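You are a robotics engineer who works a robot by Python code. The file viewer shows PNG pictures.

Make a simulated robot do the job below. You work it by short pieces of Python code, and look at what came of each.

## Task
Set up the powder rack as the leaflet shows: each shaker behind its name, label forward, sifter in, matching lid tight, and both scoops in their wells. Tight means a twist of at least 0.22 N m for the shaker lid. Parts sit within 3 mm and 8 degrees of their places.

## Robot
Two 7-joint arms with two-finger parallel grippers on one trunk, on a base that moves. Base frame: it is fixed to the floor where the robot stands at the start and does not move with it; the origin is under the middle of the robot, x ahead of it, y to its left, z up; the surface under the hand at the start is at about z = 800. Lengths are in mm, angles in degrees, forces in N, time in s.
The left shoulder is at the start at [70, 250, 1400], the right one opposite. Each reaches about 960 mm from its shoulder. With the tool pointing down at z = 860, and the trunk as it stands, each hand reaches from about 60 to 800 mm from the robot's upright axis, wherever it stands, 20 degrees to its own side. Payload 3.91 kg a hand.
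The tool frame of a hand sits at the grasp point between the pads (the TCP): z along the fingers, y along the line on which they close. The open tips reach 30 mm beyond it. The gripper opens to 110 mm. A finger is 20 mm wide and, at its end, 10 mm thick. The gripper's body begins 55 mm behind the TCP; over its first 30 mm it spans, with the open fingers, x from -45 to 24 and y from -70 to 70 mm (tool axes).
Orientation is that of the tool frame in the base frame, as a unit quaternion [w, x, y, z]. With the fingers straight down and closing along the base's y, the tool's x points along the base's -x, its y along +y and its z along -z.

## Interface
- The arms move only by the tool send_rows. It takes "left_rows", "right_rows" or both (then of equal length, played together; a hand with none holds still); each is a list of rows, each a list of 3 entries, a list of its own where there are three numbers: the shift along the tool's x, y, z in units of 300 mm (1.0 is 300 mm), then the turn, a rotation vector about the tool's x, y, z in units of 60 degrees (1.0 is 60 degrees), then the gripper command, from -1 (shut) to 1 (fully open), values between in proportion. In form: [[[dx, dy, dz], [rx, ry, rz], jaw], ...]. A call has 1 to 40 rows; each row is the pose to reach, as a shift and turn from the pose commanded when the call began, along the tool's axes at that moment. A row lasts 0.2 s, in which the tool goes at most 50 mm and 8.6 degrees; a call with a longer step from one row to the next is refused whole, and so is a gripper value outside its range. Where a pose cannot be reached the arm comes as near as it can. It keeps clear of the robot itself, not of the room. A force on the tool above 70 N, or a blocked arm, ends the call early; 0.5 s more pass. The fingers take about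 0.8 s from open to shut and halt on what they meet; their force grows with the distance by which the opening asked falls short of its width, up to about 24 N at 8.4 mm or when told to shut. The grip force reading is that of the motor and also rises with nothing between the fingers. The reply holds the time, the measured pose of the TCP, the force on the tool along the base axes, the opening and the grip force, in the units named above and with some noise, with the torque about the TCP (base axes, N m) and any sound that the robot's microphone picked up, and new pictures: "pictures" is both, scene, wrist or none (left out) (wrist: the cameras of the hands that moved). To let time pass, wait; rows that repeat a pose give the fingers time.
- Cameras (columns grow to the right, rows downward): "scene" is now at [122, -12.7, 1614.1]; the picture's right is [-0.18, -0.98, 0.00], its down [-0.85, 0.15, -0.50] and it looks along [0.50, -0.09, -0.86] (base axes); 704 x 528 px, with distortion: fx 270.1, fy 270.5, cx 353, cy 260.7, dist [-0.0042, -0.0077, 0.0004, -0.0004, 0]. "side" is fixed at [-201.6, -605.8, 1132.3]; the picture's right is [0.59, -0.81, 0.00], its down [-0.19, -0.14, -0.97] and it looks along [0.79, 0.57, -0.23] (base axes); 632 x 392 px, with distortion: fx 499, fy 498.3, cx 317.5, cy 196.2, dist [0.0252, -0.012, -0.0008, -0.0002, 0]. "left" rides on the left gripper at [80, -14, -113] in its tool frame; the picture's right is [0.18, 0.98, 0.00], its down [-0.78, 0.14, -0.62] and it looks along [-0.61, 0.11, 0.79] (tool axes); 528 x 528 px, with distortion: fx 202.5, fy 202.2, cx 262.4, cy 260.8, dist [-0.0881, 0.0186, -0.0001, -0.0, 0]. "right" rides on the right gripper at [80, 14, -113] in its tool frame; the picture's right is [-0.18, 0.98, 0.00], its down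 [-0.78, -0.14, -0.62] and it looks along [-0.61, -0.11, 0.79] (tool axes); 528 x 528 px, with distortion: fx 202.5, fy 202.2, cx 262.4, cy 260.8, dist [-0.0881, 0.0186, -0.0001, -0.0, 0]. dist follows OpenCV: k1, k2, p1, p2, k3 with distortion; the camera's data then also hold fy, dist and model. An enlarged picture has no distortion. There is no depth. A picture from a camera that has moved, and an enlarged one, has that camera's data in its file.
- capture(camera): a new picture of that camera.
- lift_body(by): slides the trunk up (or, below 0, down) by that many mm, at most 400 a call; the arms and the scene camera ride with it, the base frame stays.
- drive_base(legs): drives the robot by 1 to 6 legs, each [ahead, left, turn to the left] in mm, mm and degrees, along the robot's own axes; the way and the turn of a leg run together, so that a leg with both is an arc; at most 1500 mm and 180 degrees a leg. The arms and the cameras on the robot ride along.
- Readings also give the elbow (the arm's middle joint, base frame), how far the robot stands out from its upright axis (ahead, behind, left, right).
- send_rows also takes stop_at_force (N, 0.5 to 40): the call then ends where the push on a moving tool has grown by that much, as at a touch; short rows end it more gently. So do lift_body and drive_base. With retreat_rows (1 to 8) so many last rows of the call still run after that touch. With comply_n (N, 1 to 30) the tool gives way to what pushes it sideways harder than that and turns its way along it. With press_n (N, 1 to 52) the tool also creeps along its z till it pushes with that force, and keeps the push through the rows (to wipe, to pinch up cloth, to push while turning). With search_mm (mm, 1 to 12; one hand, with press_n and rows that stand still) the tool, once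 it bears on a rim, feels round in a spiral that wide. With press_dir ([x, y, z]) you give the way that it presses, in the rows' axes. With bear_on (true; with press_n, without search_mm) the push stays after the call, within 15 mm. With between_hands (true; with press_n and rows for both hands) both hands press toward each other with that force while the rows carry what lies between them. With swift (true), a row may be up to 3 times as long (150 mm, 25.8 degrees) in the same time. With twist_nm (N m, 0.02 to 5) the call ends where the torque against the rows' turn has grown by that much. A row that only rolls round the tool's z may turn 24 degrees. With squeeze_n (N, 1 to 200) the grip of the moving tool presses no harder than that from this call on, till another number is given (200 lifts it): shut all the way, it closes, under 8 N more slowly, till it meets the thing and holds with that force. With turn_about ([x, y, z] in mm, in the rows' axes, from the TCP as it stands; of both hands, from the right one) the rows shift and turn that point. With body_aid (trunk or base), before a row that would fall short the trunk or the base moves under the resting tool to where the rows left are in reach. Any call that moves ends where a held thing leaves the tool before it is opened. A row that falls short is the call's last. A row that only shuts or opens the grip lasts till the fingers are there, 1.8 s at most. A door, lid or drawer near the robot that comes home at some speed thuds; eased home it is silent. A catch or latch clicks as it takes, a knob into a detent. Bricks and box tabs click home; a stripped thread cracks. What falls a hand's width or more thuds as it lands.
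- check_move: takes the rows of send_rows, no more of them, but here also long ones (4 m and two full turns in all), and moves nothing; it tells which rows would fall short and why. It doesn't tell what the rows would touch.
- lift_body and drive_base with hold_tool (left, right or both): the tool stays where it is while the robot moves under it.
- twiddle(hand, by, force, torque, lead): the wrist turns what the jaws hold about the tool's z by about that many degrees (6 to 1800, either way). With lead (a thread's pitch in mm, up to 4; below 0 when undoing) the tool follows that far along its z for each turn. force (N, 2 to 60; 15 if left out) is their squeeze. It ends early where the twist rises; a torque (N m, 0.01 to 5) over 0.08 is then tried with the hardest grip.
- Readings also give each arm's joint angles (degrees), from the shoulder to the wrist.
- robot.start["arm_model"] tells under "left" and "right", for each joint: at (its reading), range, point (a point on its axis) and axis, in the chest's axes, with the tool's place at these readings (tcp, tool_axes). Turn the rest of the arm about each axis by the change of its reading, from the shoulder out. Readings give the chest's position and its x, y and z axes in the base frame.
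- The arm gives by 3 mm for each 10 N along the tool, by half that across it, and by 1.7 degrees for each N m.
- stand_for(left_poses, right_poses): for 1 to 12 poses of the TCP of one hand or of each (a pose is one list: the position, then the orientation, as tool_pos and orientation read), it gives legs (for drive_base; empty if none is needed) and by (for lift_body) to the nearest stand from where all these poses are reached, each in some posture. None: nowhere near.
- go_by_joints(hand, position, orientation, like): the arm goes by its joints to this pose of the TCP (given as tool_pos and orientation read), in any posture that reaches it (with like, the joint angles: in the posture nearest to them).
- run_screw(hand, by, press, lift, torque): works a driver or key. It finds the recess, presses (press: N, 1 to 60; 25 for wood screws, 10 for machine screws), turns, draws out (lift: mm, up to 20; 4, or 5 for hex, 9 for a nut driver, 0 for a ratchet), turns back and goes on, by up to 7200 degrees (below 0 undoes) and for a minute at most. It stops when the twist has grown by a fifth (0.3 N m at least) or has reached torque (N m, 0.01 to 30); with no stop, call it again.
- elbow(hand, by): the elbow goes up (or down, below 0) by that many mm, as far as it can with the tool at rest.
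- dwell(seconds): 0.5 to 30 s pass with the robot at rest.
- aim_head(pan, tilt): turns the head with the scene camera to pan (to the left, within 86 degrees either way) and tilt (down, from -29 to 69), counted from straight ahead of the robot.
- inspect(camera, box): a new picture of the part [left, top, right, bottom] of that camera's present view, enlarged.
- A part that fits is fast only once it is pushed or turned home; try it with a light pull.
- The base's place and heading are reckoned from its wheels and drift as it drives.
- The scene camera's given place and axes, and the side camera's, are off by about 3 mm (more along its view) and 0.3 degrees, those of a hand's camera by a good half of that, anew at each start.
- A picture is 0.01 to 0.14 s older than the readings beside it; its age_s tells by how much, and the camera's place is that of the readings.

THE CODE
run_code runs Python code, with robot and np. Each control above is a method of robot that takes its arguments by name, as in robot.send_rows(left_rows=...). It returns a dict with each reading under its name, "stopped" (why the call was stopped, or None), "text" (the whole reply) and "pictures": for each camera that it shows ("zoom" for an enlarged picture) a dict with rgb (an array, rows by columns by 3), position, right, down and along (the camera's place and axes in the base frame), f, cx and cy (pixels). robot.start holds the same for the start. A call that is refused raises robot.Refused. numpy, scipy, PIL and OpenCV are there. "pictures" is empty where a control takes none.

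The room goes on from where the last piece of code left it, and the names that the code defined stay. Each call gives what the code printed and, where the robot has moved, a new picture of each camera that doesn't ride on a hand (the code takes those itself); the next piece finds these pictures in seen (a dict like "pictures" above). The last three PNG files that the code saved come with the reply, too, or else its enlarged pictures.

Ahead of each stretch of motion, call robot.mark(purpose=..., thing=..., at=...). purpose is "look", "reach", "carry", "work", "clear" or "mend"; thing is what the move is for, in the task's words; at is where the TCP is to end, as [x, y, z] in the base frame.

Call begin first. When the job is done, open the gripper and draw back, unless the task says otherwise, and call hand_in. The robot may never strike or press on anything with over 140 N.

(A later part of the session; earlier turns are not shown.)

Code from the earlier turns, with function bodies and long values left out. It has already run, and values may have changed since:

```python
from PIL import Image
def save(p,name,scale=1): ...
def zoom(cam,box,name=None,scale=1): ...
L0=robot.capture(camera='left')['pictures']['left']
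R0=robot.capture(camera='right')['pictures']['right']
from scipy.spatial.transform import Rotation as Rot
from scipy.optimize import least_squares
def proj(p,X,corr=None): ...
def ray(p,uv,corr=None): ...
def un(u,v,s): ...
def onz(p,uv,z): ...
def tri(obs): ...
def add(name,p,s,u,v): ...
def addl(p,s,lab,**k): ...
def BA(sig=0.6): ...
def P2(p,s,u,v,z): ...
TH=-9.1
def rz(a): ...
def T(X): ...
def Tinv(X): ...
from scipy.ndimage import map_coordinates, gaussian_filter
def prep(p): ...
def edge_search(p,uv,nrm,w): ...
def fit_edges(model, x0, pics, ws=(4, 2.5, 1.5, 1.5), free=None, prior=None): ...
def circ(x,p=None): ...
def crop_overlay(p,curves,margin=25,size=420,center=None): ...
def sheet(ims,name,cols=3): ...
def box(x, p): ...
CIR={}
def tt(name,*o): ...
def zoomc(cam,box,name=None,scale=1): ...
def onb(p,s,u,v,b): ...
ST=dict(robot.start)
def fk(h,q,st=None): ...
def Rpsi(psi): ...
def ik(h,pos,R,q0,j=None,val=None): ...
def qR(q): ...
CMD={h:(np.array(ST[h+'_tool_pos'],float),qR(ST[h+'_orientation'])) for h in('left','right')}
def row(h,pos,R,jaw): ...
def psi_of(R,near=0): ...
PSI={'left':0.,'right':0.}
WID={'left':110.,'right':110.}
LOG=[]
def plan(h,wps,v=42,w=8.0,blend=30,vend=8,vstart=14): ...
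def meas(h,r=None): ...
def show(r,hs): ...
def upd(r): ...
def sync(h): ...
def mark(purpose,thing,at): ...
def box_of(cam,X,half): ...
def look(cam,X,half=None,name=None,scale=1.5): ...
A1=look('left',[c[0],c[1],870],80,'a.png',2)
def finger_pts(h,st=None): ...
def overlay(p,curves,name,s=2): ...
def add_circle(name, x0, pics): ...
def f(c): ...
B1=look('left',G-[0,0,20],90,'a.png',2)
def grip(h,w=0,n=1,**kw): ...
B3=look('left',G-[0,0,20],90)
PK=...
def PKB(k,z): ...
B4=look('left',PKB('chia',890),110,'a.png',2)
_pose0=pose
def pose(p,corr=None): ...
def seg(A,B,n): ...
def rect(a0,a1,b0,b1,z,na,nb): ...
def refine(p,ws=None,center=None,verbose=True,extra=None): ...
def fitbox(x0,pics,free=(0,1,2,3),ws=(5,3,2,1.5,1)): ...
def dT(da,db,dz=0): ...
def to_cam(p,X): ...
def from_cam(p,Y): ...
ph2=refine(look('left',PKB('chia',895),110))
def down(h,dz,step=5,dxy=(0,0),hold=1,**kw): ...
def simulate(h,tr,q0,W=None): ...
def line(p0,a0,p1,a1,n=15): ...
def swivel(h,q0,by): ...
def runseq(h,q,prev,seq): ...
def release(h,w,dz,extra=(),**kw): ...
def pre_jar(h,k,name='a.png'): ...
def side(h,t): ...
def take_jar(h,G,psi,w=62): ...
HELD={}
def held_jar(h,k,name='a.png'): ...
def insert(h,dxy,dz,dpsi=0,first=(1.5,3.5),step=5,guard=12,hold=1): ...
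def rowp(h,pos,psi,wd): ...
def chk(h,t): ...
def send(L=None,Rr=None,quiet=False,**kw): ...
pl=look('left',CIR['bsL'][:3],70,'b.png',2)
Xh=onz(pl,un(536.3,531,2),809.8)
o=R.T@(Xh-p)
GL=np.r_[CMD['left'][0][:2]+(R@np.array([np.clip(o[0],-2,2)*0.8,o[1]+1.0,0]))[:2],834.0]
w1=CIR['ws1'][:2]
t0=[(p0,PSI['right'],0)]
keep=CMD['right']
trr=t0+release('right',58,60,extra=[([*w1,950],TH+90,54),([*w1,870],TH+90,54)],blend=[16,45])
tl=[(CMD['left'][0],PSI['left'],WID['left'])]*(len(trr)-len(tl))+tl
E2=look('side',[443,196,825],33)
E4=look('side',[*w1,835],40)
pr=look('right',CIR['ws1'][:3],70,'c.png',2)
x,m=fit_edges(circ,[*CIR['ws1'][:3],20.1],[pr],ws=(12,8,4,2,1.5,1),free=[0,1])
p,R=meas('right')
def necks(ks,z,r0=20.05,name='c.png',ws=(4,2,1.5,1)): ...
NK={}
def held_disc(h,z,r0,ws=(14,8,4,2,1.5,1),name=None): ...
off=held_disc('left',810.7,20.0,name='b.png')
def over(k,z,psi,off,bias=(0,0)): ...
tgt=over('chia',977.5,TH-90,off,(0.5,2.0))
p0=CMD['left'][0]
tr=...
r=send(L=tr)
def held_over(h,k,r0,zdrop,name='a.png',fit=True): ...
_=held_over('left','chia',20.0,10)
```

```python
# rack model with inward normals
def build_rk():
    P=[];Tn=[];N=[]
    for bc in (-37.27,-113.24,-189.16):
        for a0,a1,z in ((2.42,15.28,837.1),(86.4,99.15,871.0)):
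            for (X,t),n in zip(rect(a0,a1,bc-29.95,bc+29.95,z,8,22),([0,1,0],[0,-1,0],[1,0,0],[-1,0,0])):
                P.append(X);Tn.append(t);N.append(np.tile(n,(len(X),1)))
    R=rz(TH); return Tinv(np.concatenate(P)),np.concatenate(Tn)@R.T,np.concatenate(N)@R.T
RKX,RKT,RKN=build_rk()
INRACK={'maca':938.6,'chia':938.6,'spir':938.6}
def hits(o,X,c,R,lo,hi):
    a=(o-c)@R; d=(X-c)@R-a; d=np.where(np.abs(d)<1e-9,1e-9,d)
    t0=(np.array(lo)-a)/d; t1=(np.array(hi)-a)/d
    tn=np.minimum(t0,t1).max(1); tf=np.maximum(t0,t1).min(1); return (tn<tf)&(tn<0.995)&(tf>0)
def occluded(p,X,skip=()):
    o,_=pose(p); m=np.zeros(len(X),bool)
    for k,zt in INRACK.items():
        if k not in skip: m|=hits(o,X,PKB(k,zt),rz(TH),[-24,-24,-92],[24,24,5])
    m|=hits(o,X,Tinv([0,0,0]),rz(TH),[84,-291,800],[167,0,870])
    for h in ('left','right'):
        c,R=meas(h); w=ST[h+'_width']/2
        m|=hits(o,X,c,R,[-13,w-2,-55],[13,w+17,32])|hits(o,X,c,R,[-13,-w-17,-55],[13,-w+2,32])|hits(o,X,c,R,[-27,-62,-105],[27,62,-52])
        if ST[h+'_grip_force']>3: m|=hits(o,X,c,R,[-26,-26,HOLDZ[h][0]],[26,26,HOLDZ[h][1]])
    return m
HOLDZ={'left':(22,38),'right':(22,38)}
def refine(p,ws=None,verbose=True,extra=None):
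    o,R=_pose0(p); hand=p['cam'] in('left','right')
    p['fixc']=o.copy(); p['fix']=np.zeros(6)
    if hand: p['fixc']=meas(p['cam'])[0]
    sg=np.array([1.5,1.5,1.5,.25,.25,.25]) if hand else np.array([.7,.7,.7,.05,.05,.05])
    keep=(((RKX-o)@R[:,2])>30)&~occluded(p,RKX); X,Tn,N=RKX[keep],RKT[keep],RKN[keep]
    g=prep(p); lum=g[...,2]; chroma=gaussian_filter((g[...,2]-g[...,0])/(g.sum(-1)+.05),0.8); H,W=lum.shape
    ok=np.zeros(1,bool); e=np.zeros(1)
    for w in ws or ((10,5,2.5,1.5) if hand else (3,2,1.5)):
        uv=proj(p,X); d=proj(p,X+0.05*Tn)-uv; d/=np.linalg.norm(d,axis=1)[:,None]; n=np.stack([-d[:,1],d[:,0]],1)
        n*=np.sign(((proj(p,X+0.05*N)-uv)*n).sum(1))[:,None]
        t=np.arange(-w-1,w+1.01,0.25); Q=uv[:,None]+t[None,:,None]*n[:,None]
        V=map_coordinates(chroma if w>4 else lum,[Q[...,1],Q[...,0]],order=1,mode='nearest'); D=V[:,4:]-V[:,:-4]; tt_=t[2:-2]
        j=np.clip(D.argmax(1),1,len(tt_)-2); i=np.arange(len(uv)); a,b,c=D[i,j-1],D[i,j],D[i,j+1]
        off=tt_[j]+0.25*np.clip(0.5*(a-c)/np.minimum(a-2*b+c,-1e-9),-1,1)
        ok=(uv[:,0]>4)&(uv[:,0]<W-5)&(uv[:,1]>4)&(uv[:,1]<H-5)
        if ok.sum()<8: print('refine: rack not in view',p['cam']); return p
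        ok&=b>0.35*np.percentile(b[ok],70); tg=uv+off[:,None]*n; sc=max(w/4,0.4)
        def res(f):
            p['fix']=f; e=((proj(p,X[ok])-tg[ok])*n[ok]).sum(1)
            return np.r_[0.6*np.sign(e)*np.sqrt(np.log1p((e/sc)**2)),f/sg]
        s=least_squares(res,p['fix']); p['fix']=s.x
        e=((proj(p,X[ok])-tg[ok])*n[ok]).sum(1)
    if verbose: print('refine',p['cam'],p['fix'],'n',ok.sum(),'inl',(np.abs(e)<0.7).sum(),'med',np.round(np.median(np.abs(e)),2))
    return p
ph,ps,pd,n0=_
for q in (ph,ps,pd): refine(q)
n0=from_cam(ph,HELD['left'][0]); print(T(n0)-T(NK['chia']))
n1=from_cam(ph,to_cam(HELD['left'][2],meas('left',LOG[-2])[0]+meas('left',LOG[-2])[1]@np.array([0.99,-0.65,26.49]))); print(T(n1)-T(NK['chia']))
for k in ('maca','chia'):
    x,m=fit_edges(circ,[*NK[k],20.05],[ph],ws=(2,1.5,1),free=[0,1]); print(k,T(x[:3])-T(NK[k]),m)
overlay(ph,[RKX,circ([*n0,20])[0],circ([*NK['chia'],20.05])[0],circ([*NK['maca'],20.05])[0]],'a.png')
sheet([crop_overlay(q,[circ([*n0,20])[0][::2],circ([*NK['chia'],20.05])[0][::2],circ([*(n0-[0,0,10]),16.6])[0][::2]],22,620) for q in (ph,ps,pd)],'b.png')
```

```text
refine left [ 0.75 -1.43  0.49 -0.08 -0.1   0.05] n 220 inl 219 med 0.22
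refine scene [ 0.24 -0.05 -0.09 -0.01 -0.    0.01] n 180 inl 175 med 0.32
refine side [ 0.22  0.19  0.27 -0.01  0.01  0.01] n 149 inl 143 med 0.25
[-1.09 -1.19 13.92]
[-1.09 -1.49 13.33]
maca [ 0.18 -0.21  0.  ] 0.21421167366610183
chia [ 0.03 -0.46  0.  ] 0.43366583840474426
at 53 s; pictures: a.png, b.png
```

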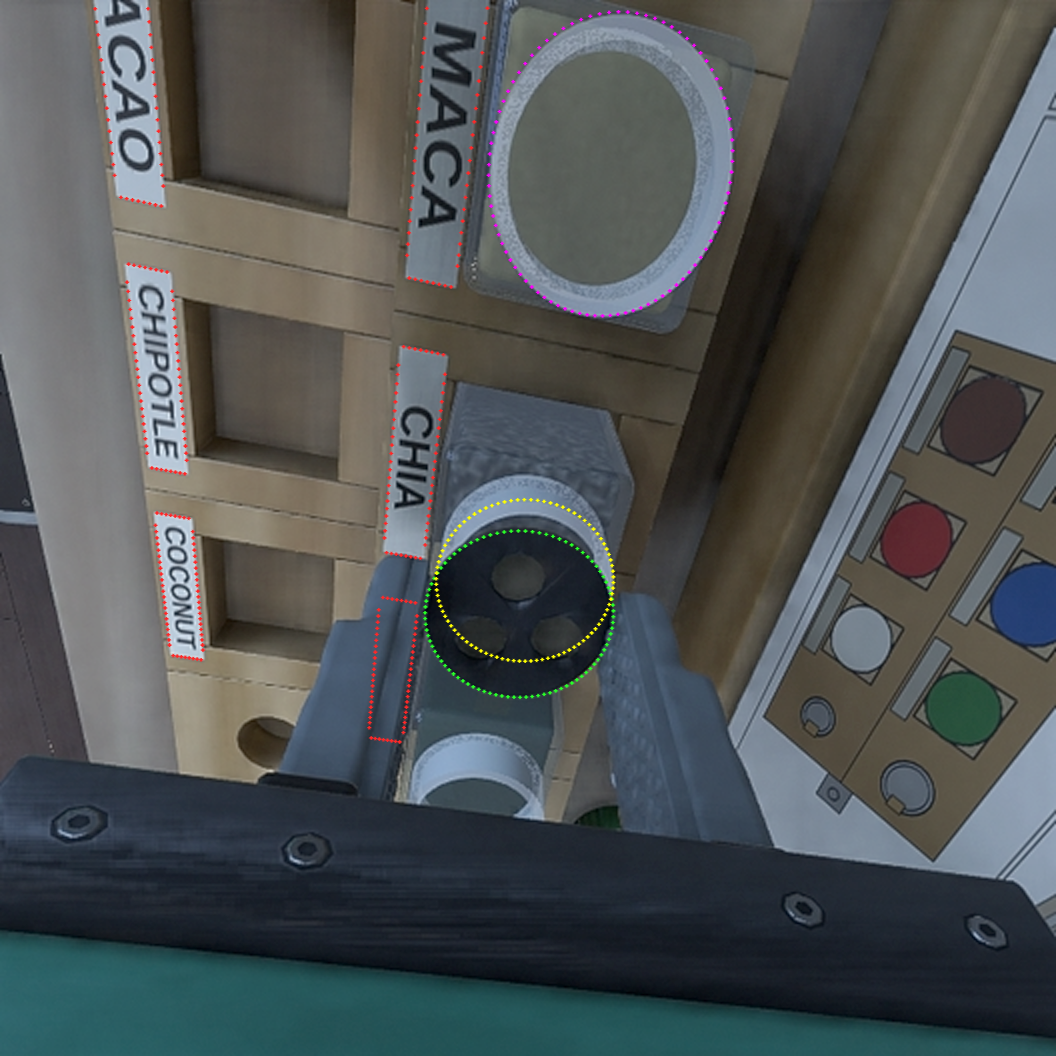

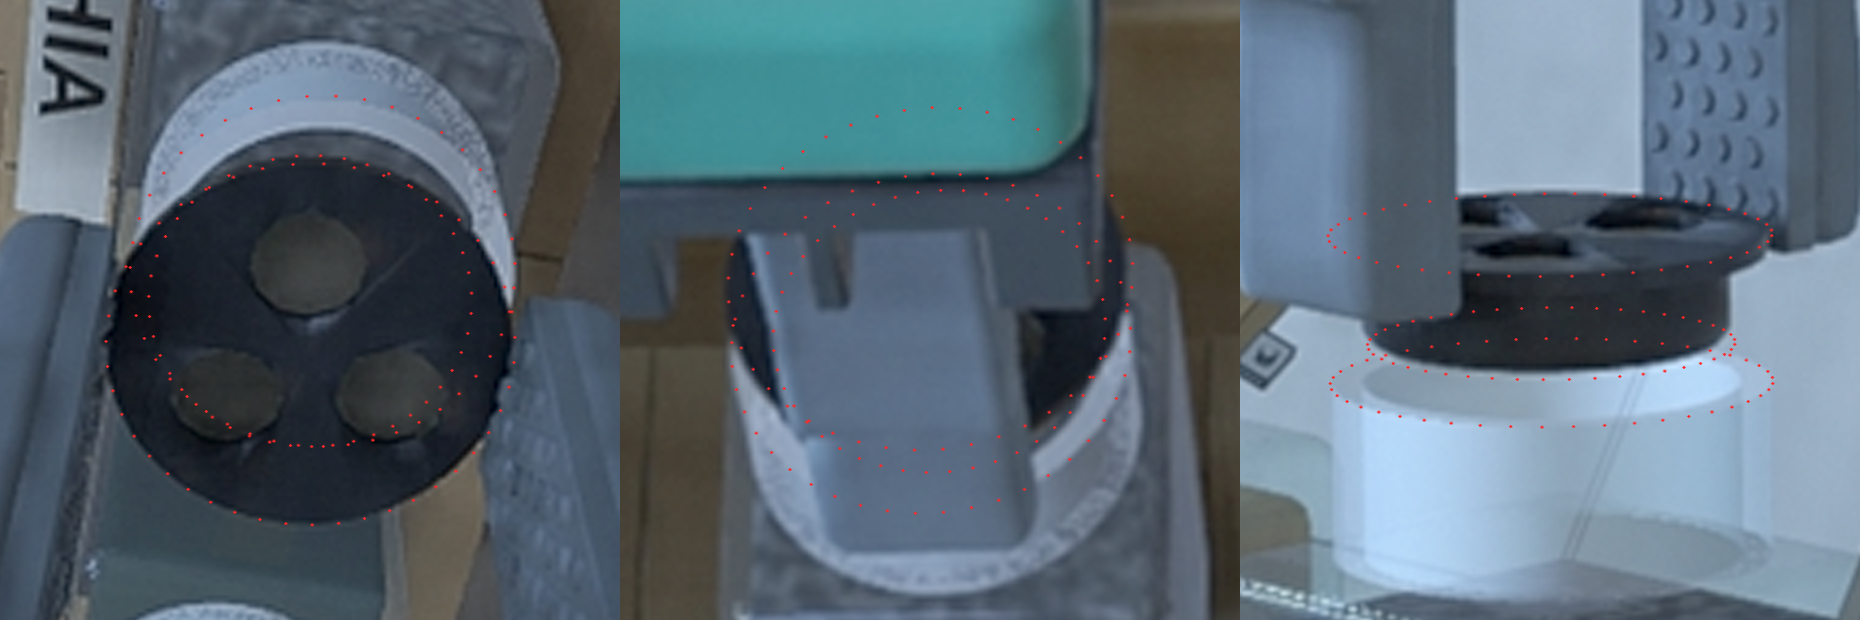

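```python
r=insert('left',(1.3,0.9),11.0,first=(0.5,1.5),step=2.5,guard=7,hold=2)
def held_over(h,k,r0,name='a.png',low=(10,16.6)):
    c=np.r_[NK[k][:2],NK[k][2]+5]
    ph=refine(look(h,c+[0,0,-25],130)); ps=refine(look('scene',c-[0,0,25],44)); pd=refine(look('side',c-[0,0,25],36))
    n0=from_cam(ph,HELD[h][0]); print('held top by hand cam - neck',T(n0)-T(NK[k]))
    xs,m=fit_edges(circ,[*n0,r0],[ph],ws=(3,2,1.5,1),free=[0,1]); print('  refit',T(xs[:3])-T(NK[k]),round(m,2))
    x2,m=fit_edges(circ,[*n0,r0],[ps,pd],ws=(3,2,1.5,1),free=[0,1,2]); print('  fixed cams',T(x2[:3])-T(NK[k]),round(m,2))
    ims=[crop_overlay(q,[circ([*n0,r0])[0][::2],circ([*NK[k],20.05])[0][::2],circ([*(n0-[0,0,low[0]]),low[1]])[0][::2]],22,620) for q in (ph,ps,pd)]
    sheet(ims,name)
    return ph,ps,pd,n0
_=held_over('left','chia',20.0)
```

```text
left pos [544.8  -8.7 969.1] T [ 126.32 -110.95  969.1 ] err [-0.96  0.83  2.6 ] rot err [0.   0.   0.18] psi -99.1 w 38.7 grip 24.5 F [0.4, 0.1, 0.0] M [-0.02, -0.02, -0.01]
   q [40.7, 9.1, -58.8, 86.6, 39.1, -100.8, -40.9] elbowT [-128.88  155.14 1105.5 ]
t 55.1 stopped: None {"left joints allow a turn about the tool's z of": [150.0, -140.0]} [4.8, -2.8, 1400.6] [0.4, -3.0, -0.0]
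refine left [-1.01 -0.43  0.58 -0.08 -0.04 -0.06] n 211 inl 207 med 0.21
refine scene [ 0.24 -0.15  0.04 -0.01 -0.   -0.  ] n 180 inl 173 med 0.32
refine side [ 0.23  0.19  0.29 -0.02  0.01  0.01] n 149 inl 141 med 0.29
held top by hand cam - neck [-0.    0.69  3.92]
  refit [-0.32  1.02  3.92] 0.39
  fixed cams [-0.21  0.96  3.95] 0.44
at 55 s; pictures: scene, side, a.png
```

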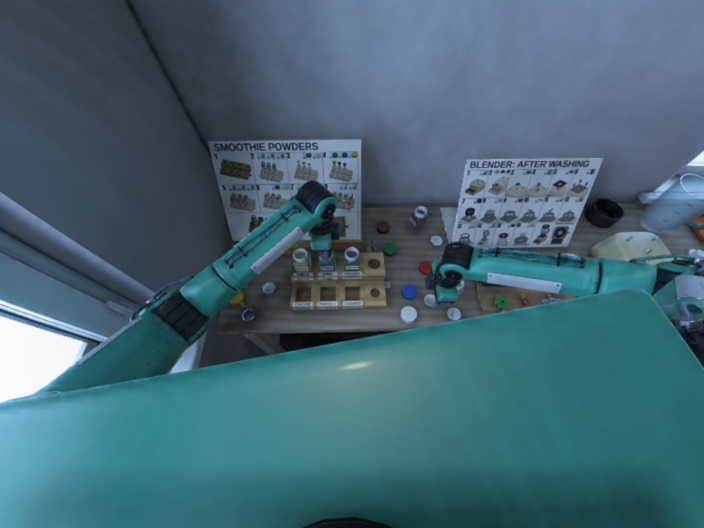

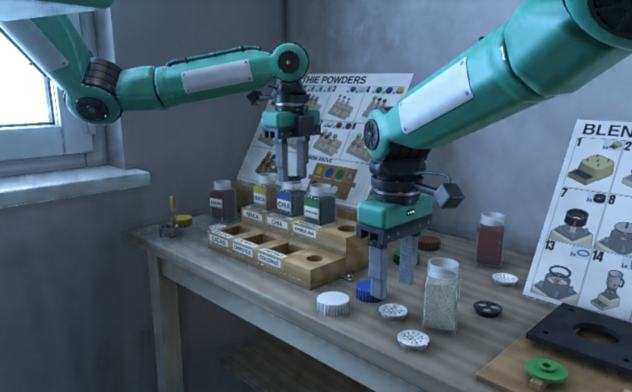

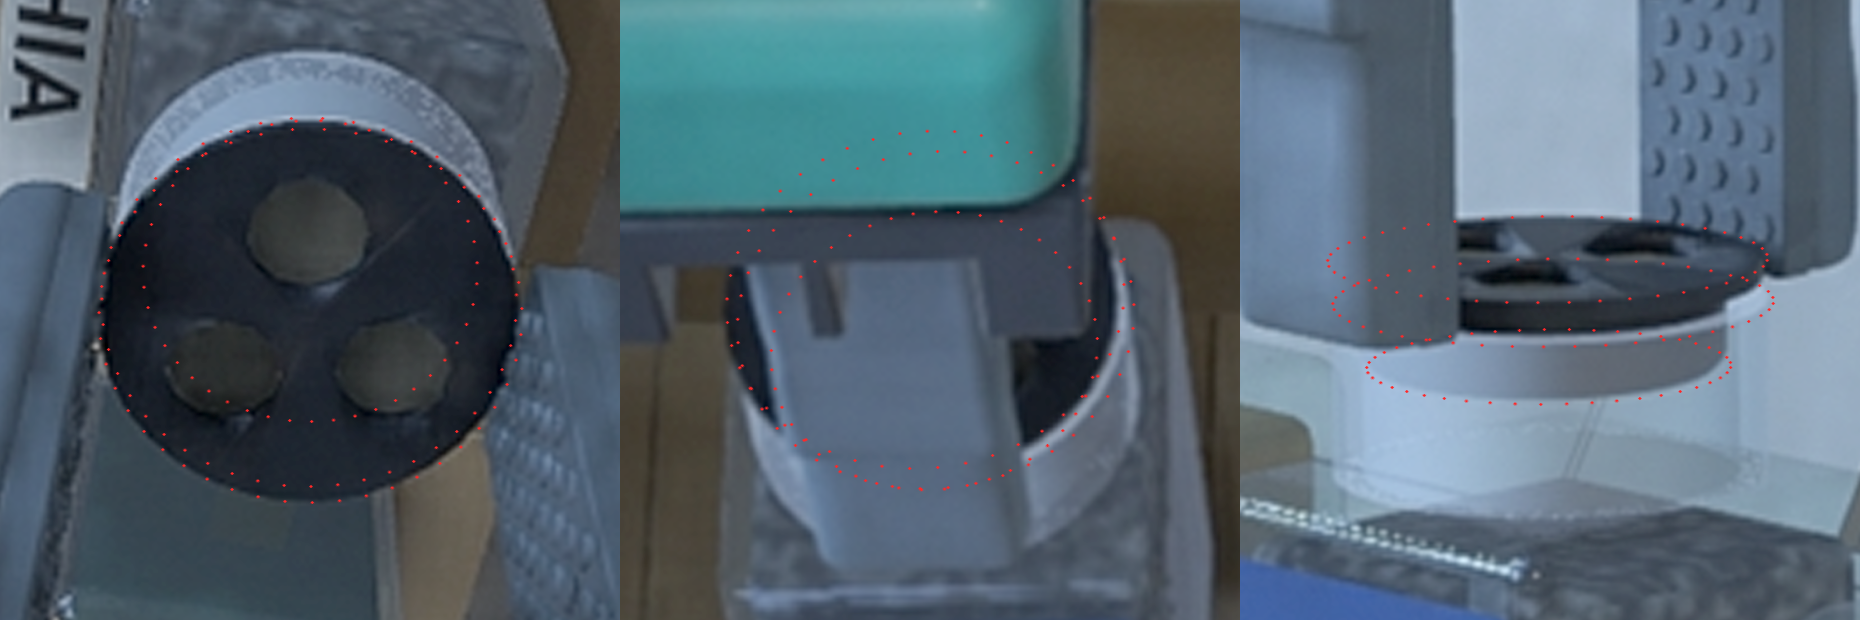

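```python
r=insert('left',(0.1,-0.6),3.0,first=(1.0,2.0),step=2.5,guard=9,hold=2)
print(r['text'][-400:])
_=held_over('left','chia',20.0)
```

```text
left pos [544.8 -10.1 968.5] T [ 126.54 -112.33  968.5 ] err [-0.97  0.04  5.  ] rot err [-0.09 -0.07  0.18] psi -99.1 w 38.7 grip 24.2 F [-1.1, 0.7, 7.4] M [0.0, 0.06, -0.03]
   q [40.8, 8.9, -58.9, 86.2, 39.1, -100.7, -41.0] elbowT [-126.34  158.28 1105.7 ]
t 56.3 stopped: None {"left joints allow a turn about the tool's z of": [150.0, -140.0]} [3.8, -2.0, 1399.6] [0.4, -3.0, -0.0]
5, 111.6, 47.7, -68.1, -24.5]
right_elbow: [186.9, -584.9, 1211.8]
left joints allow a turn about the tool's z of: [150.0, -140.0]
trunk travel left (down, up): [-835.0, 105.0]
robot x, y, heading: [0.4, -3.0, -0.0]
stands out: [604.0, 290.0, 373.0, 665.0]
chest position: [3.8, -2.0, 1399.6]
chest axes: [[1.0, 0.0, -0.0025], [0.0, 1.0, 0.0013], [0.0025, -0.0013, 1.0]]
head pan, tilt: [-10.3, 59.5]
refine left [-1.33 -1.88 -0.5  -0.06 -0.03 -0.06] n 209 inl 207 med 0.21
refine scene [ 0.25 -0.1   0.02 -0.   -0.01 -0.  ] n 180 inl 175 med 0.34
refine side [ 0.24  0.18  0.29 -0.02  0.01  0.01] n 149 inl 142 med 0.26
held top by hand cam - neck [0.24 0.25 3.53]
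  refit [-0.05  0.57  3.53] 0.43
  fixed cams [0.05 0.42 3.6 ] 0.45
at 56 s; pictures: scene, side, a.png
```

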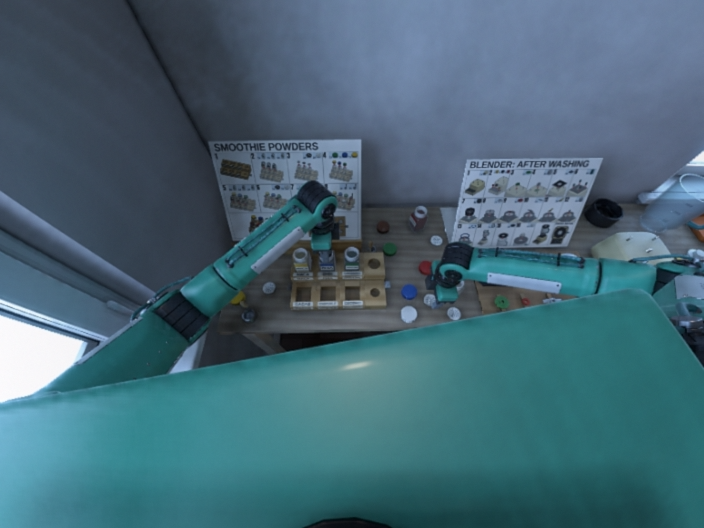

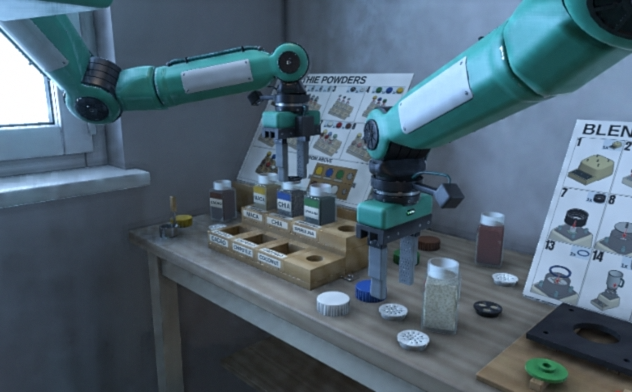

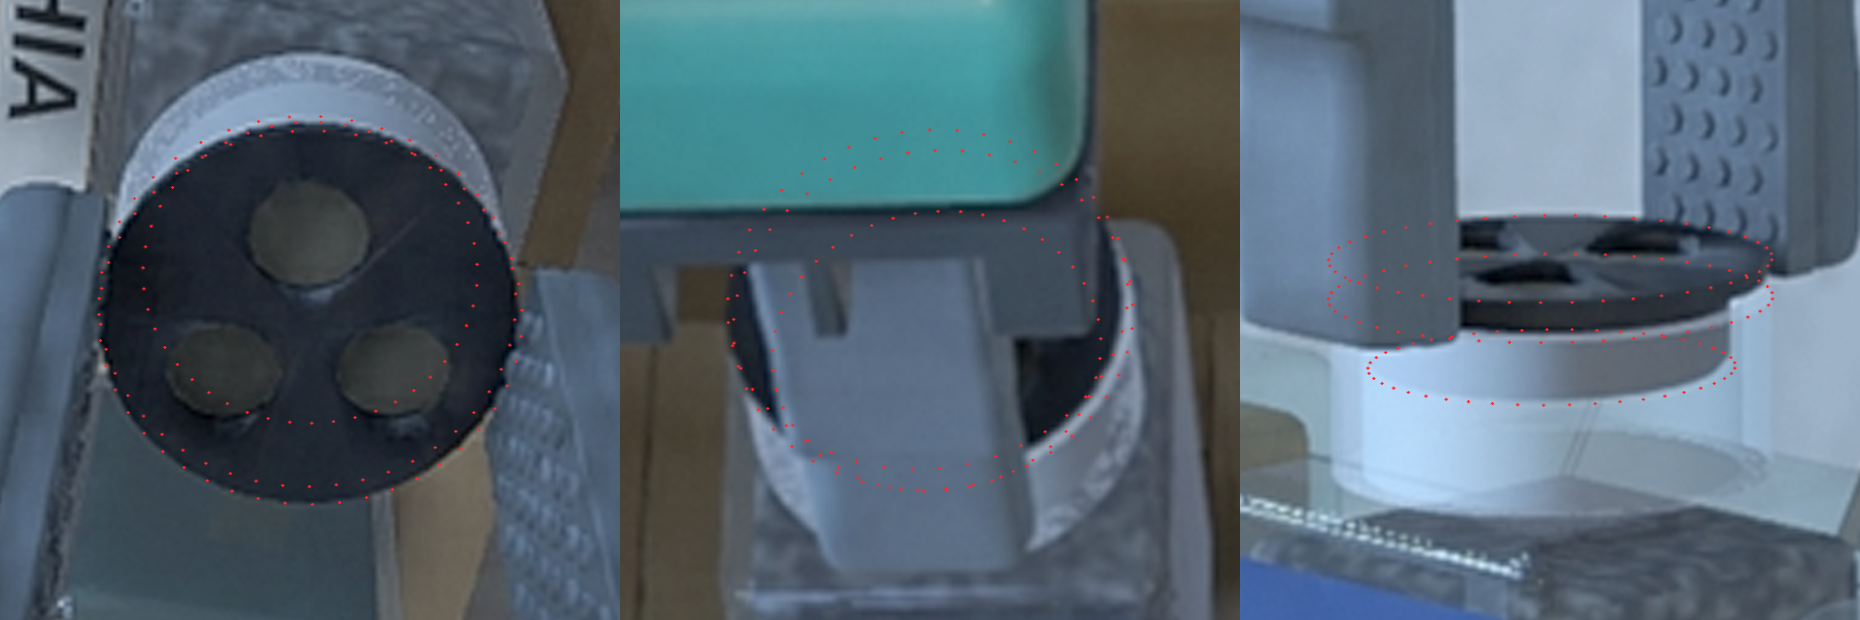

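```python
p0=CMD['left'][0]; a=PSI['left']
mark('clear','black sifter',p0+[0,0,16])
r=send(L=[(p0+[0,0,2.3],a,50),(p0+[0,0,2.3],a,50),(p0+[0,0,9],a,50),(p0+[0,0,16],a,50)])
def check_top(k,dz,r0,name='a.png',h=None,ws=(4,2,1.5,1)):
    c=NK[k]+[0,0,dz]; ps=refine(look('scene',c-[0,0,25],44),verbose=False); pd=refine(look('side',c-[0,0,25],33),verbose=False); pics=[ps,pd]
    if h: pics.append(refine(look(h,c-[0,0,25],130),verbose=False))
    x,m=fit_edges(circ,[*c,r0],pics,ws=ws,free=[0,1,2]); print(k,'top - neck',T(x[:3])-T(NK[k]),round(m,2))
    sheet([crop_overlay(q,[circ(x)[0][::3],circ([*NK[k],20.05])[0][::3]],25,620) for q in pics],name,len(pics))
    return x
x=check_top('chia',2,20.0,h='left')
```

```text
left pos [544.1 -10.3 982.5] T [ 125.88 -112.64  982.5 ] err [-1.67 -0.16  3.  ] rot err [0.   0.   0.18] psi -99.1 w 49.5 grip 0.2 F [0.0, 0.5, -0.1] M [0.01, 0.02, 0.01]
   q [41.4, 9.0, -58.4, 87.8, 39.7, -102.5, -40.3] elbowT [-125.07  159.8  1109.1 ]
t 57.5 stopped: None {"left joints allow a turn about the tool's z of": [150.0, -140.0]} [4.2, -2.0, 1399.7] [0.4, -3.0, -0.0]
chia top - neck [-0.11  0.53  1.98] 0.32
at 58 s; pictures: scene, side, a.png
```

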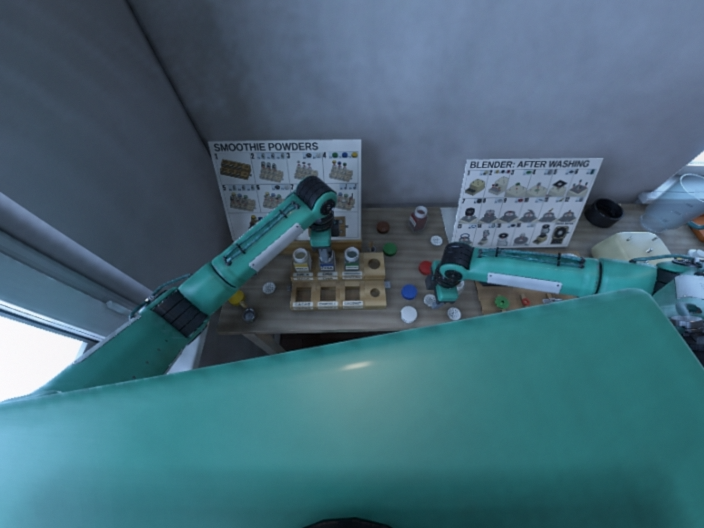

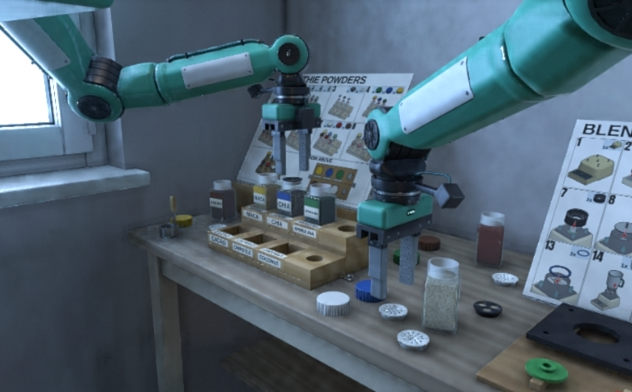

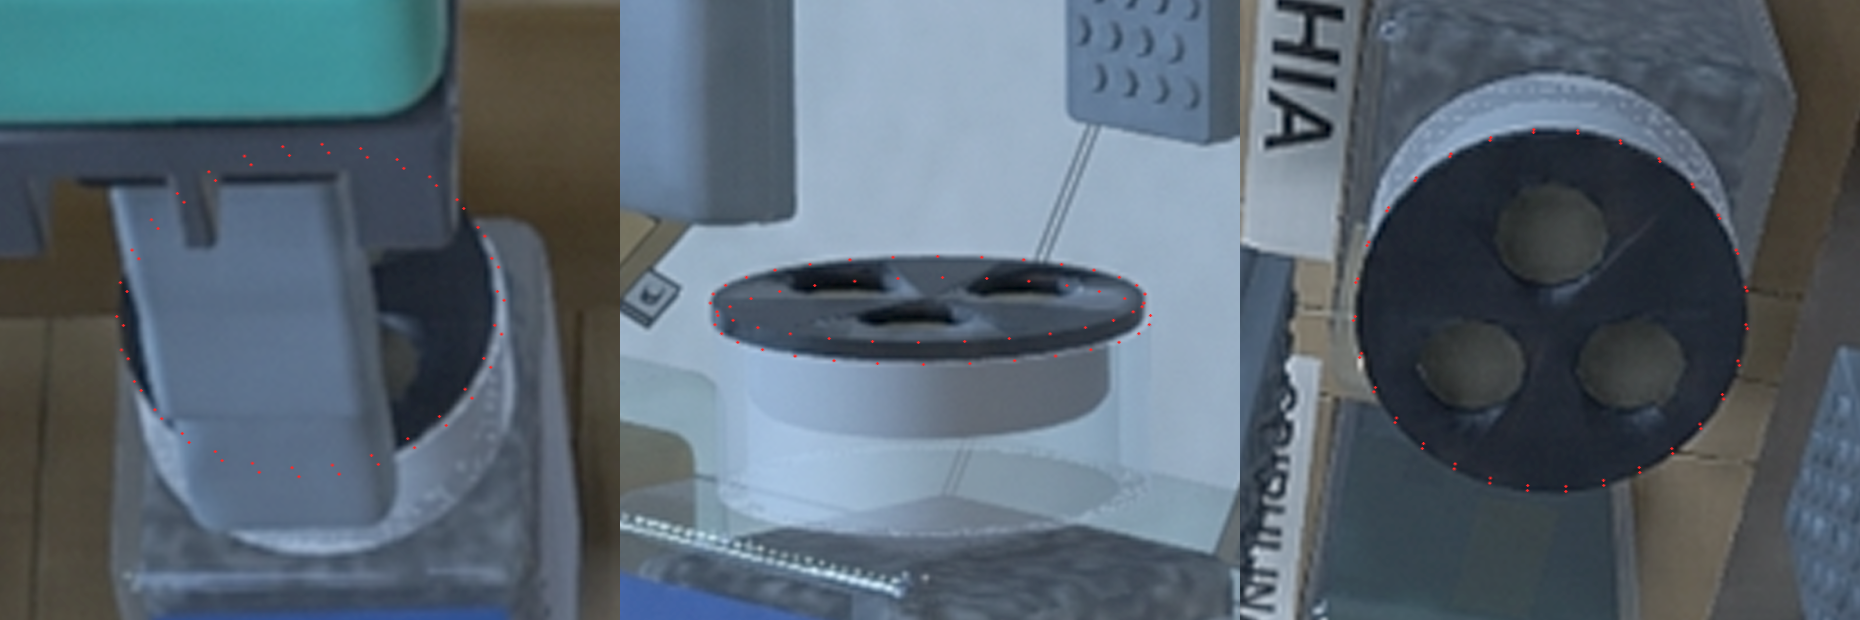

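```python
def Ltime(t): return [l for l in LOG if abs(l['time_s']-t)<0.05][0]
def camtool(p,l):
    q={k:v for k,v in p.items() if k not in('fix','fixc')}; o,R=_pose0(q); c,Rt=meas(p['cam'],l); return Rt.T@(o-c),Rt.T@R
SAMP={'left':[camtool(p,l) for p,l in ((L0,robot.start),(A1,Ltime(2.4)),(B1,Ltime(4.0)),(B3,Ltime(5.1)),(B4,Ltime(9.1)),(ph2,Ltime(9.8)),(pl,Ltime(43.4)),(HELD['left'][2],Ltime(49.8)),(_[0],Ltime(56.3)))],
      'right':[camtool(p,l) for p,l in ((R0,robot.start),(HELD['right'][2],Ltime(34.5)),(pr,Ltime(48.8)))]}
for h in SAMP:
    for o,R in SAMP[h]: print(h,o,np.degrees(Rot.from_matrix(R@SAMP[h][0][1].T).as_rotvec()))
```

```text
left [  80.1   -16.42 -115.02] [0. 0. 0.]
left [  79.81  -15.77 -114.54] [ 0.23  0.25 -0.12]
left [  80.58  -14.97 -114.11] [ 0.22  0.37 -0.18]
left [  80.02  -15.82 -115.78] [ 0.17  0.26 -0.15]
left [  79.56  -15.75 -115.64] [ 0.24  0.16 -0.14]
left [  78.08  -13.52 -113.95] [ 0.26  0.27 -0.14]
left [  79.71  -15.75 -114.09] [ 0.13  0.14 -0.08]
left [  79.08  -15.27 -114.98] [ 0.19  0.19 -0.  ]
left [  79.25  -14.34 -114.91] [0.19 0.2  0.01]
right [  79.93   15.63 -114.12] [0. 0. 0.]
right [  81.05   14.49 -115.13] [-0.07 -0.02 -0.05]
right [  78.63   14.3  -113.99] [-0.06  0.19  0.1 ]
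at 58 s; pictures: none, as the robot has not moved
```

```python
MOUNT={}
def setmount():
    for h in SAMP: MOUNT[h]=(np.mean([s[0] for s in SAMP[h]],0),Rot.from_matrix(np.array([s[1] for s in SAMP[h][1:]])).mean().as_matrix())
setmount()
YB={'left':-0.8,'right':0.2}
def in_tool(ph,X):
    o,R=MOUNT[ph['cam']]; return o+R@to_cam(ph,X)-[0,YB[ph['cam']],0]
def pre_disc(h,k,r0,name='a.png',z=None):
    c=CIR[k][:3].copy()
    if z: c[2]=z
    ph=look(h,c,70); SAMP[h].append(camtool(ph,ST)); setmount()
    x,m=fit_edges(circ,[*c,r0],[ph],ws=(12,8,4,2,1.5,1),free=[0,1]); x2,m2=fit_edges(circ,x,[ph],ws=(2,1.5,1),free=[0,1,2])
    o=in_tool(ph,x[:3]); print(k,x,round(m,2),'in tool',o,'free z',in_tool(ph,x2[:3]),round(m2,2))
    if name: Image.fromarray(crop_overlay(ph,[circ(x)[0][::2]],110,700)).save(name)
    return o
o=pre_disc('right','ws1',20.1,None)
GR=CMD['right'][0]+CMD['right'][1]@(o-[0,0,26.0]); print(GR)
ws=CIR['wsL'][:2]; p0=CMD['left'][0]
tl=plan('left',[(Tinv([110,-70,992]),TH-90,52),(Tinv([80,45,985]),TH-90,54),([*ws,870],TH-90,54)],blend=[25,40])
for p,a,w in tl: print(T(p).round(0),end=' ')
trr=plan('right',[(GR+[0,0,12],PSI['right'],52),(GR,PSI['right'],52)],v=15,blend=5)
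mark('reach','white sifter',GR)
r=send(L=tl,Rr=trr)
E4=look('side',[*CIR['ws1'][:2],820],36); overlay(E4,[finger_pts('right'),circ(CIR['ws1'])[0]],'b.png',2)
o=pre_disc('right','ws1',20.1,'a.png'); oL=pre_disc('left','wsL',20.1,'c.png')
```

```text
ws1 [ 392.31 -312.46  810.71   20.1 ] 0.25 in tool [ 1.   -3.04 60.51] free z [ 0.83 -3.08 60.89] 0.18
[ 394.73 -314.49  835.49]
[122. -98. 984.] [112. -74. 989.] [101. -37. 990.] [ 91.   2. 988.] [ 82.  38. 976.] [ 79.  58. 945.] [ 79.  67. 916.] [ 78.  74. 894.] [ 78.  79. 879.] [ 78.  81. 870.] left pos [524.9 122.4 983.7] T [ 85.93  15.35 983.7 ] err [ -2.63 -66.33 113.7 ] rot err [0.   0.   0.18] psi -99.1 w 53.4 grip 0.0 F [0.6, -0.5, -0.3] M [-0.01, -0.02, -0.03]
   q [36.3, 26.1, -53.3, 101.4, 44.5, -102.2, -44.9] elbowT [-183.86  265.74 1111.7 ]
right pos [ 394.3 -313.   837.8] T [  25.84 -435.22  837.8 ] err [-0.43  1.49  2.31] rot err [ 0.16 -0.01 -0.07] psi 80.9 w 51.8 grip 0.1 F [0.3, -0.5, 0.2] M [0.0, 0.01, 0.04]
   q [28.7, 56.6, -74.2, 106.3, 46.5, -65.3, -26.0] elbowT [-137.87 -725.16 1194.6 ]
t 59.1 stopped: stopped in row 6 (left hand): the arm was blocked; the commanded pose is now the measured one {"left joints allow a turn about the tool's z of": [140.0, -240.0], "right joints allow a turn about the tool's z of": [270.0, -160.0], 'the left forearm leant on something, up to 35 N': '', 'stops so far': 1} [4.0, -1.8, 1399.7] [0.4, -3.0, -0.0]
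ws1 [ 391.05 -312.77  810.71   20.1 ] 0.76 in tool [ 0.41  1.19 27.21] free z [ 1.35  1.38 24.86] 0.54
wsL [526.9  190.31 810.52  20.1 ] 0.37 in tool [ 68.42  -6.46 173.62] free z [ 68.4   -6.42 175.31] 0.14
at 59 s; pictures: scene, side, b.png, a.png, c.png
```

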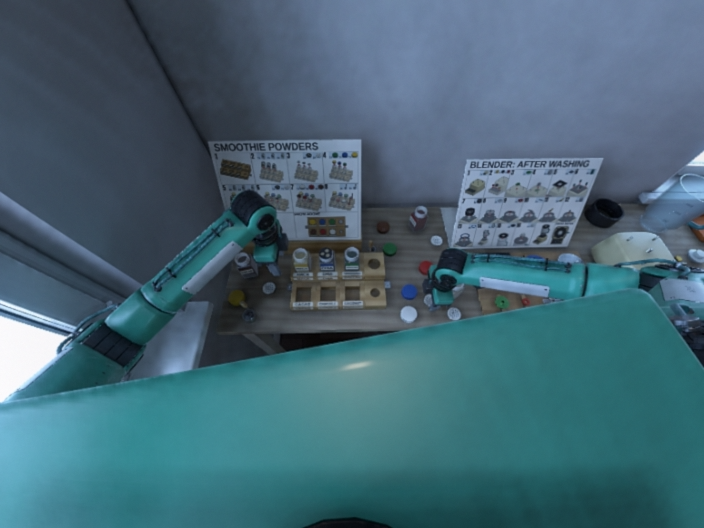

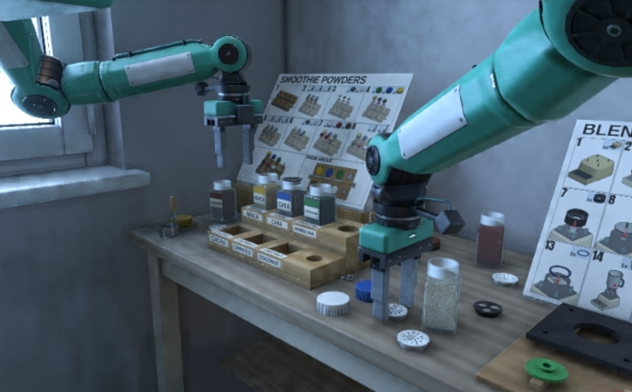

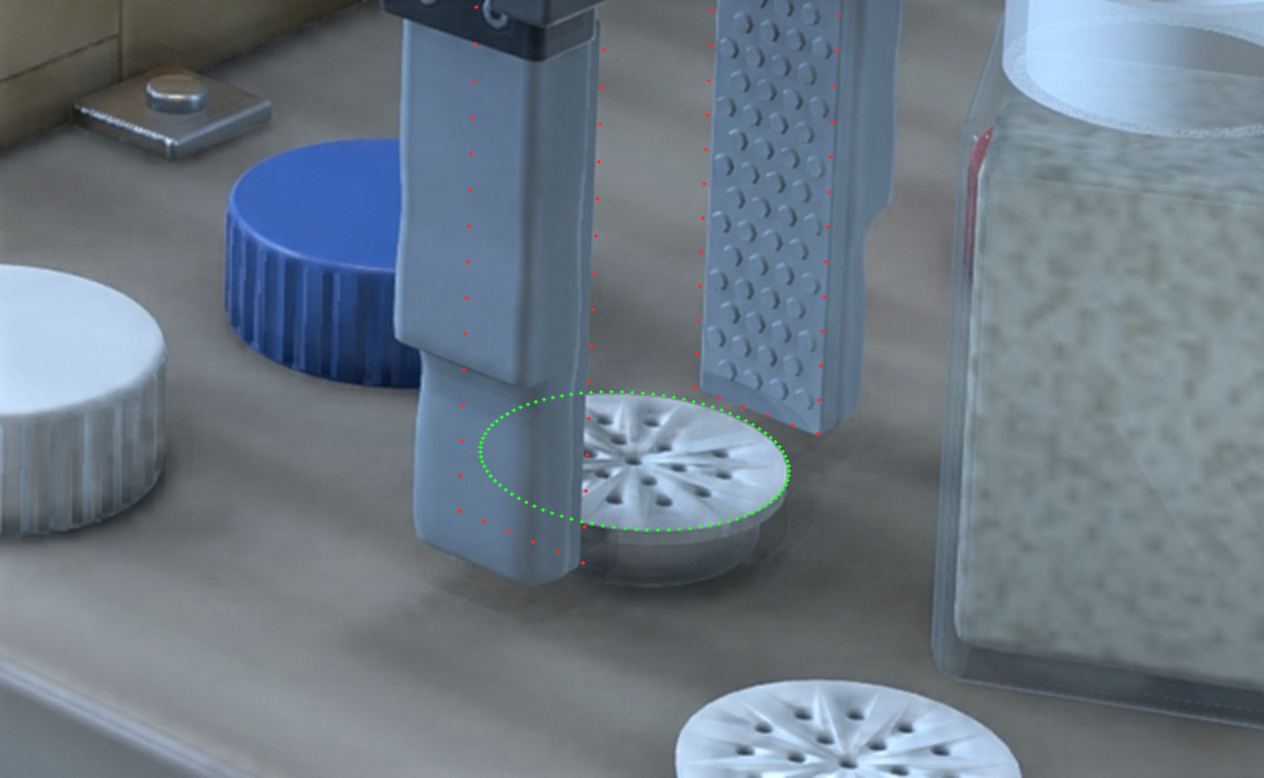

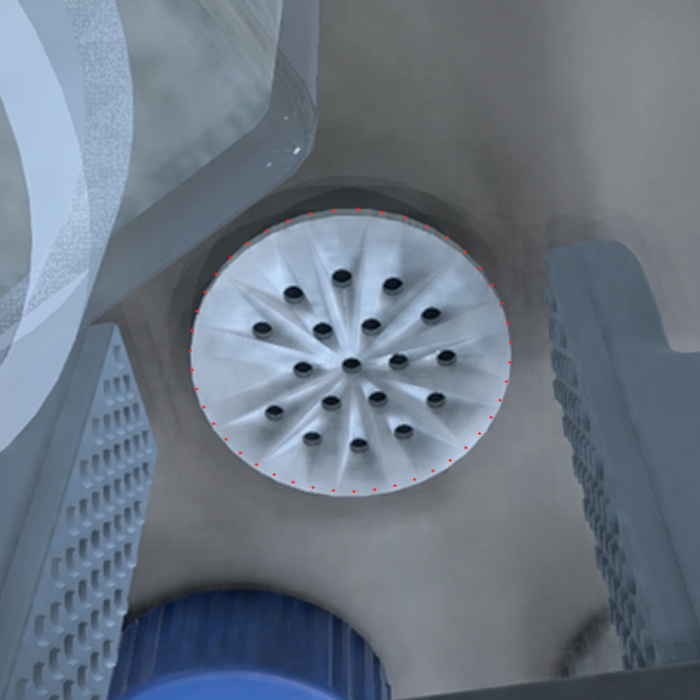

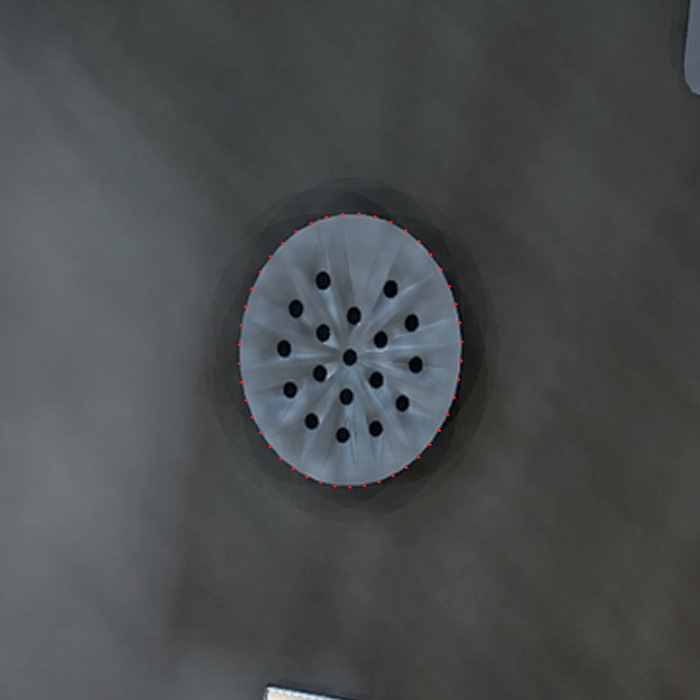

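```python
print(LOG[-1]['text'])
W1=zoomc('scene',[0,170,300,420],'a.png',2); W2=zoomc('side',[0,20,200,220],'b.png',2)
l=Ltime(49.8); p0=np.array([444.78,197.88,834.]); keep=(CMD['left'],PSI['left']); CMD['left']=(p0,Rpsi(TH-90)); PSI['left']=TH-90
tg=over('chia',977.5,TH-90,[1.3],(0.5,2.0))
t=plan('left',[(p0+[0,0,85],TH-90,0),(Tinv([45,0,996]),TH-90,0),([*tg[:2],996],TH-90,0),(tg,TH-90,0)],blend=[30,40,12]); CMD['left'],PSI['left']=keep
for (p,a,w),(q,e) in zip(t,simulate('left',t,l['left_joint angles'])): print(T(p).round(0),q.round(0),T(e).round(0))
print('last move, predicted'); 
for (p,a,w),(q,e) in zip(tl,simulate('left',tl,Ltime(57.5)['left_joint angles'])): print(T(p).round(0),q.round(0),T(e).round(0))
```

```text
time_s: 59.1
left_tool_pos: [524.9, 122.4, 983.7]
left_orientation: [0.0, 0.76, 0.65, 0.0]
left_wrist_force: [0.6, -0.5, -0.3]
left_wrist_torque: [-0.01, -0.02, -0.03]
left_width: 53.4
left_grip_force: 0.0
left_joint angles: [36.3, 26.1, -53.3, 101.4, 44.5, -102.2, -44.9]
left_elbow: [298.1, 412.3, 1111.7]
right_tool_pos: [394.3, -313.0, 837.8]
right_orientation: [0.001, -0.648, 0.761, 0.001]
right_wrist_force: [0.3, -0.5, 0.2]
right_wrist_torque: [0.0, 0.01, 0.04]
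right_width: 51.8
right_grip_force: 0.1
right_joint angles: [28.7, 56.6, -74.2, 106.3, 46.5, -65.3, -26.0]
right_elbow: [186.8, -573.4, 1194.6]
left joints allow a turn about the tool's z of: [140.0, -240.0]
right joints allow a turn about the tool's z of: [270.0, -160.0]
the left forearm leant on something, up to 35 N
trunk travel left (down, up): [-835.0, 105.0]
robot x, y, heading: [0.4, -3.0, -0.0]
stands out: [584.0, 290.0, 492.0, 654.0]
chest position: [4.0, -1.8, 1399.7]
chest axes: [[1.0, 0.0001, -0.003], [-0.0001, 1.0, 0.0012], [0.003, -0.0012, 1.0]]
head pan, tilt: [-10.3, 59.5]
stops so far: 1
stopped in row 6 (left hand): the arm was blocked; the commanded pose is now the measured one
[ -5.  77. 849.] [  9.  25. -35. 100.  26. -93. -63.] [-339.  238. 1041.]
[ -5.  77. 876.] [  9.  26. -34. 104.  27. -96. -62.] [-336.  243. 1043.]
[ -3.  74. 913.] [  11.   26.  -34.  108.   28. -102.  -61.] [-326.  245. 1046.]
[ 11.  53. 943.] [  14.   23.  -34.  110.   28. -107.  -59.] [-302.  231. 1044.]
[ 27.  28. 968.] [  18.   20.  -35.  109.   28. -111.  -57.] [-273.  212. 1043.]
[ 46.  -0. 989.] [  22.   16.  -37.  107.   28. -114.  -55.] [-243.  189. 1045.]
[ 68. -32. 996.] [  25.   11.  -39.  103.   26. -114.  -54.] [-216.  163. 1049.]
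[ 89. -62. 996.] [  28.    7.  -40.   98.   25. -114.  -53.] [-194.  138. 1055.]
[107. -86. 996.] [  30.    4.  -42.   93.   24. -112.  -53.] [-177.  118. 1061.]
[ 120. -104.  996.] [  32.    2.  -42.   90.   24. -111.  -53.] [-164.  102. 1068.]
[ 126. -112.  986.] [  32.    1.  -43.   87.   23. -110.  -53.] [-161.   95. 1069.]
[ 126. -113.  978.] [  32.    1.  -43.   86.   23. -109.  -53.] [-164.   96. 1067.]
last move, predicted
[122. -98. 984.] [  41.   11.  -58.   89.   40. -102.  -41.] [-128.  167. 1109.]
[112. -74. 989.] [  40.   14.  -57.   93.   41. -103.  -42.] [-139.  190. 1108.]
[101. -37. 990.] [  39.   19.  -55.   96.   43. -103.  -43.] [-156.  220. 1109.]
[ 91.   2. 988.] [  37.   24.  -54.   99.   44. -103.  -45.] [-175.  250. 1111.]
[ 82.  38. 976.] [  35.   28.  -52.  101.   45. -100.  -47.] [-197.  276. 1114.]
[ 79.  58. 945.] [ 33.  30. -53.  98.  44. -96. -50.] [-212.  285. 1111.]
[ 79.  67. 916.] [ 32.  30. -53.  95.  43. -92. -52.] [-220.  286. 1107.]
[ 78.  74. 894.] [ 31.  30. -54.  93.  42. -89. -53.] [-225.  285. 1103.]
[ 78.  79. 879.] [ 30.  30. -54.  91.  42. -87. -54.] [-228.  284. 1101.]
[ 78.  81. 870.] [ 30.  30. -54.  90.  41. -86. -55.] [-230.  283. 1100.]
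at 59 s; pictures: a.png, b.png
```

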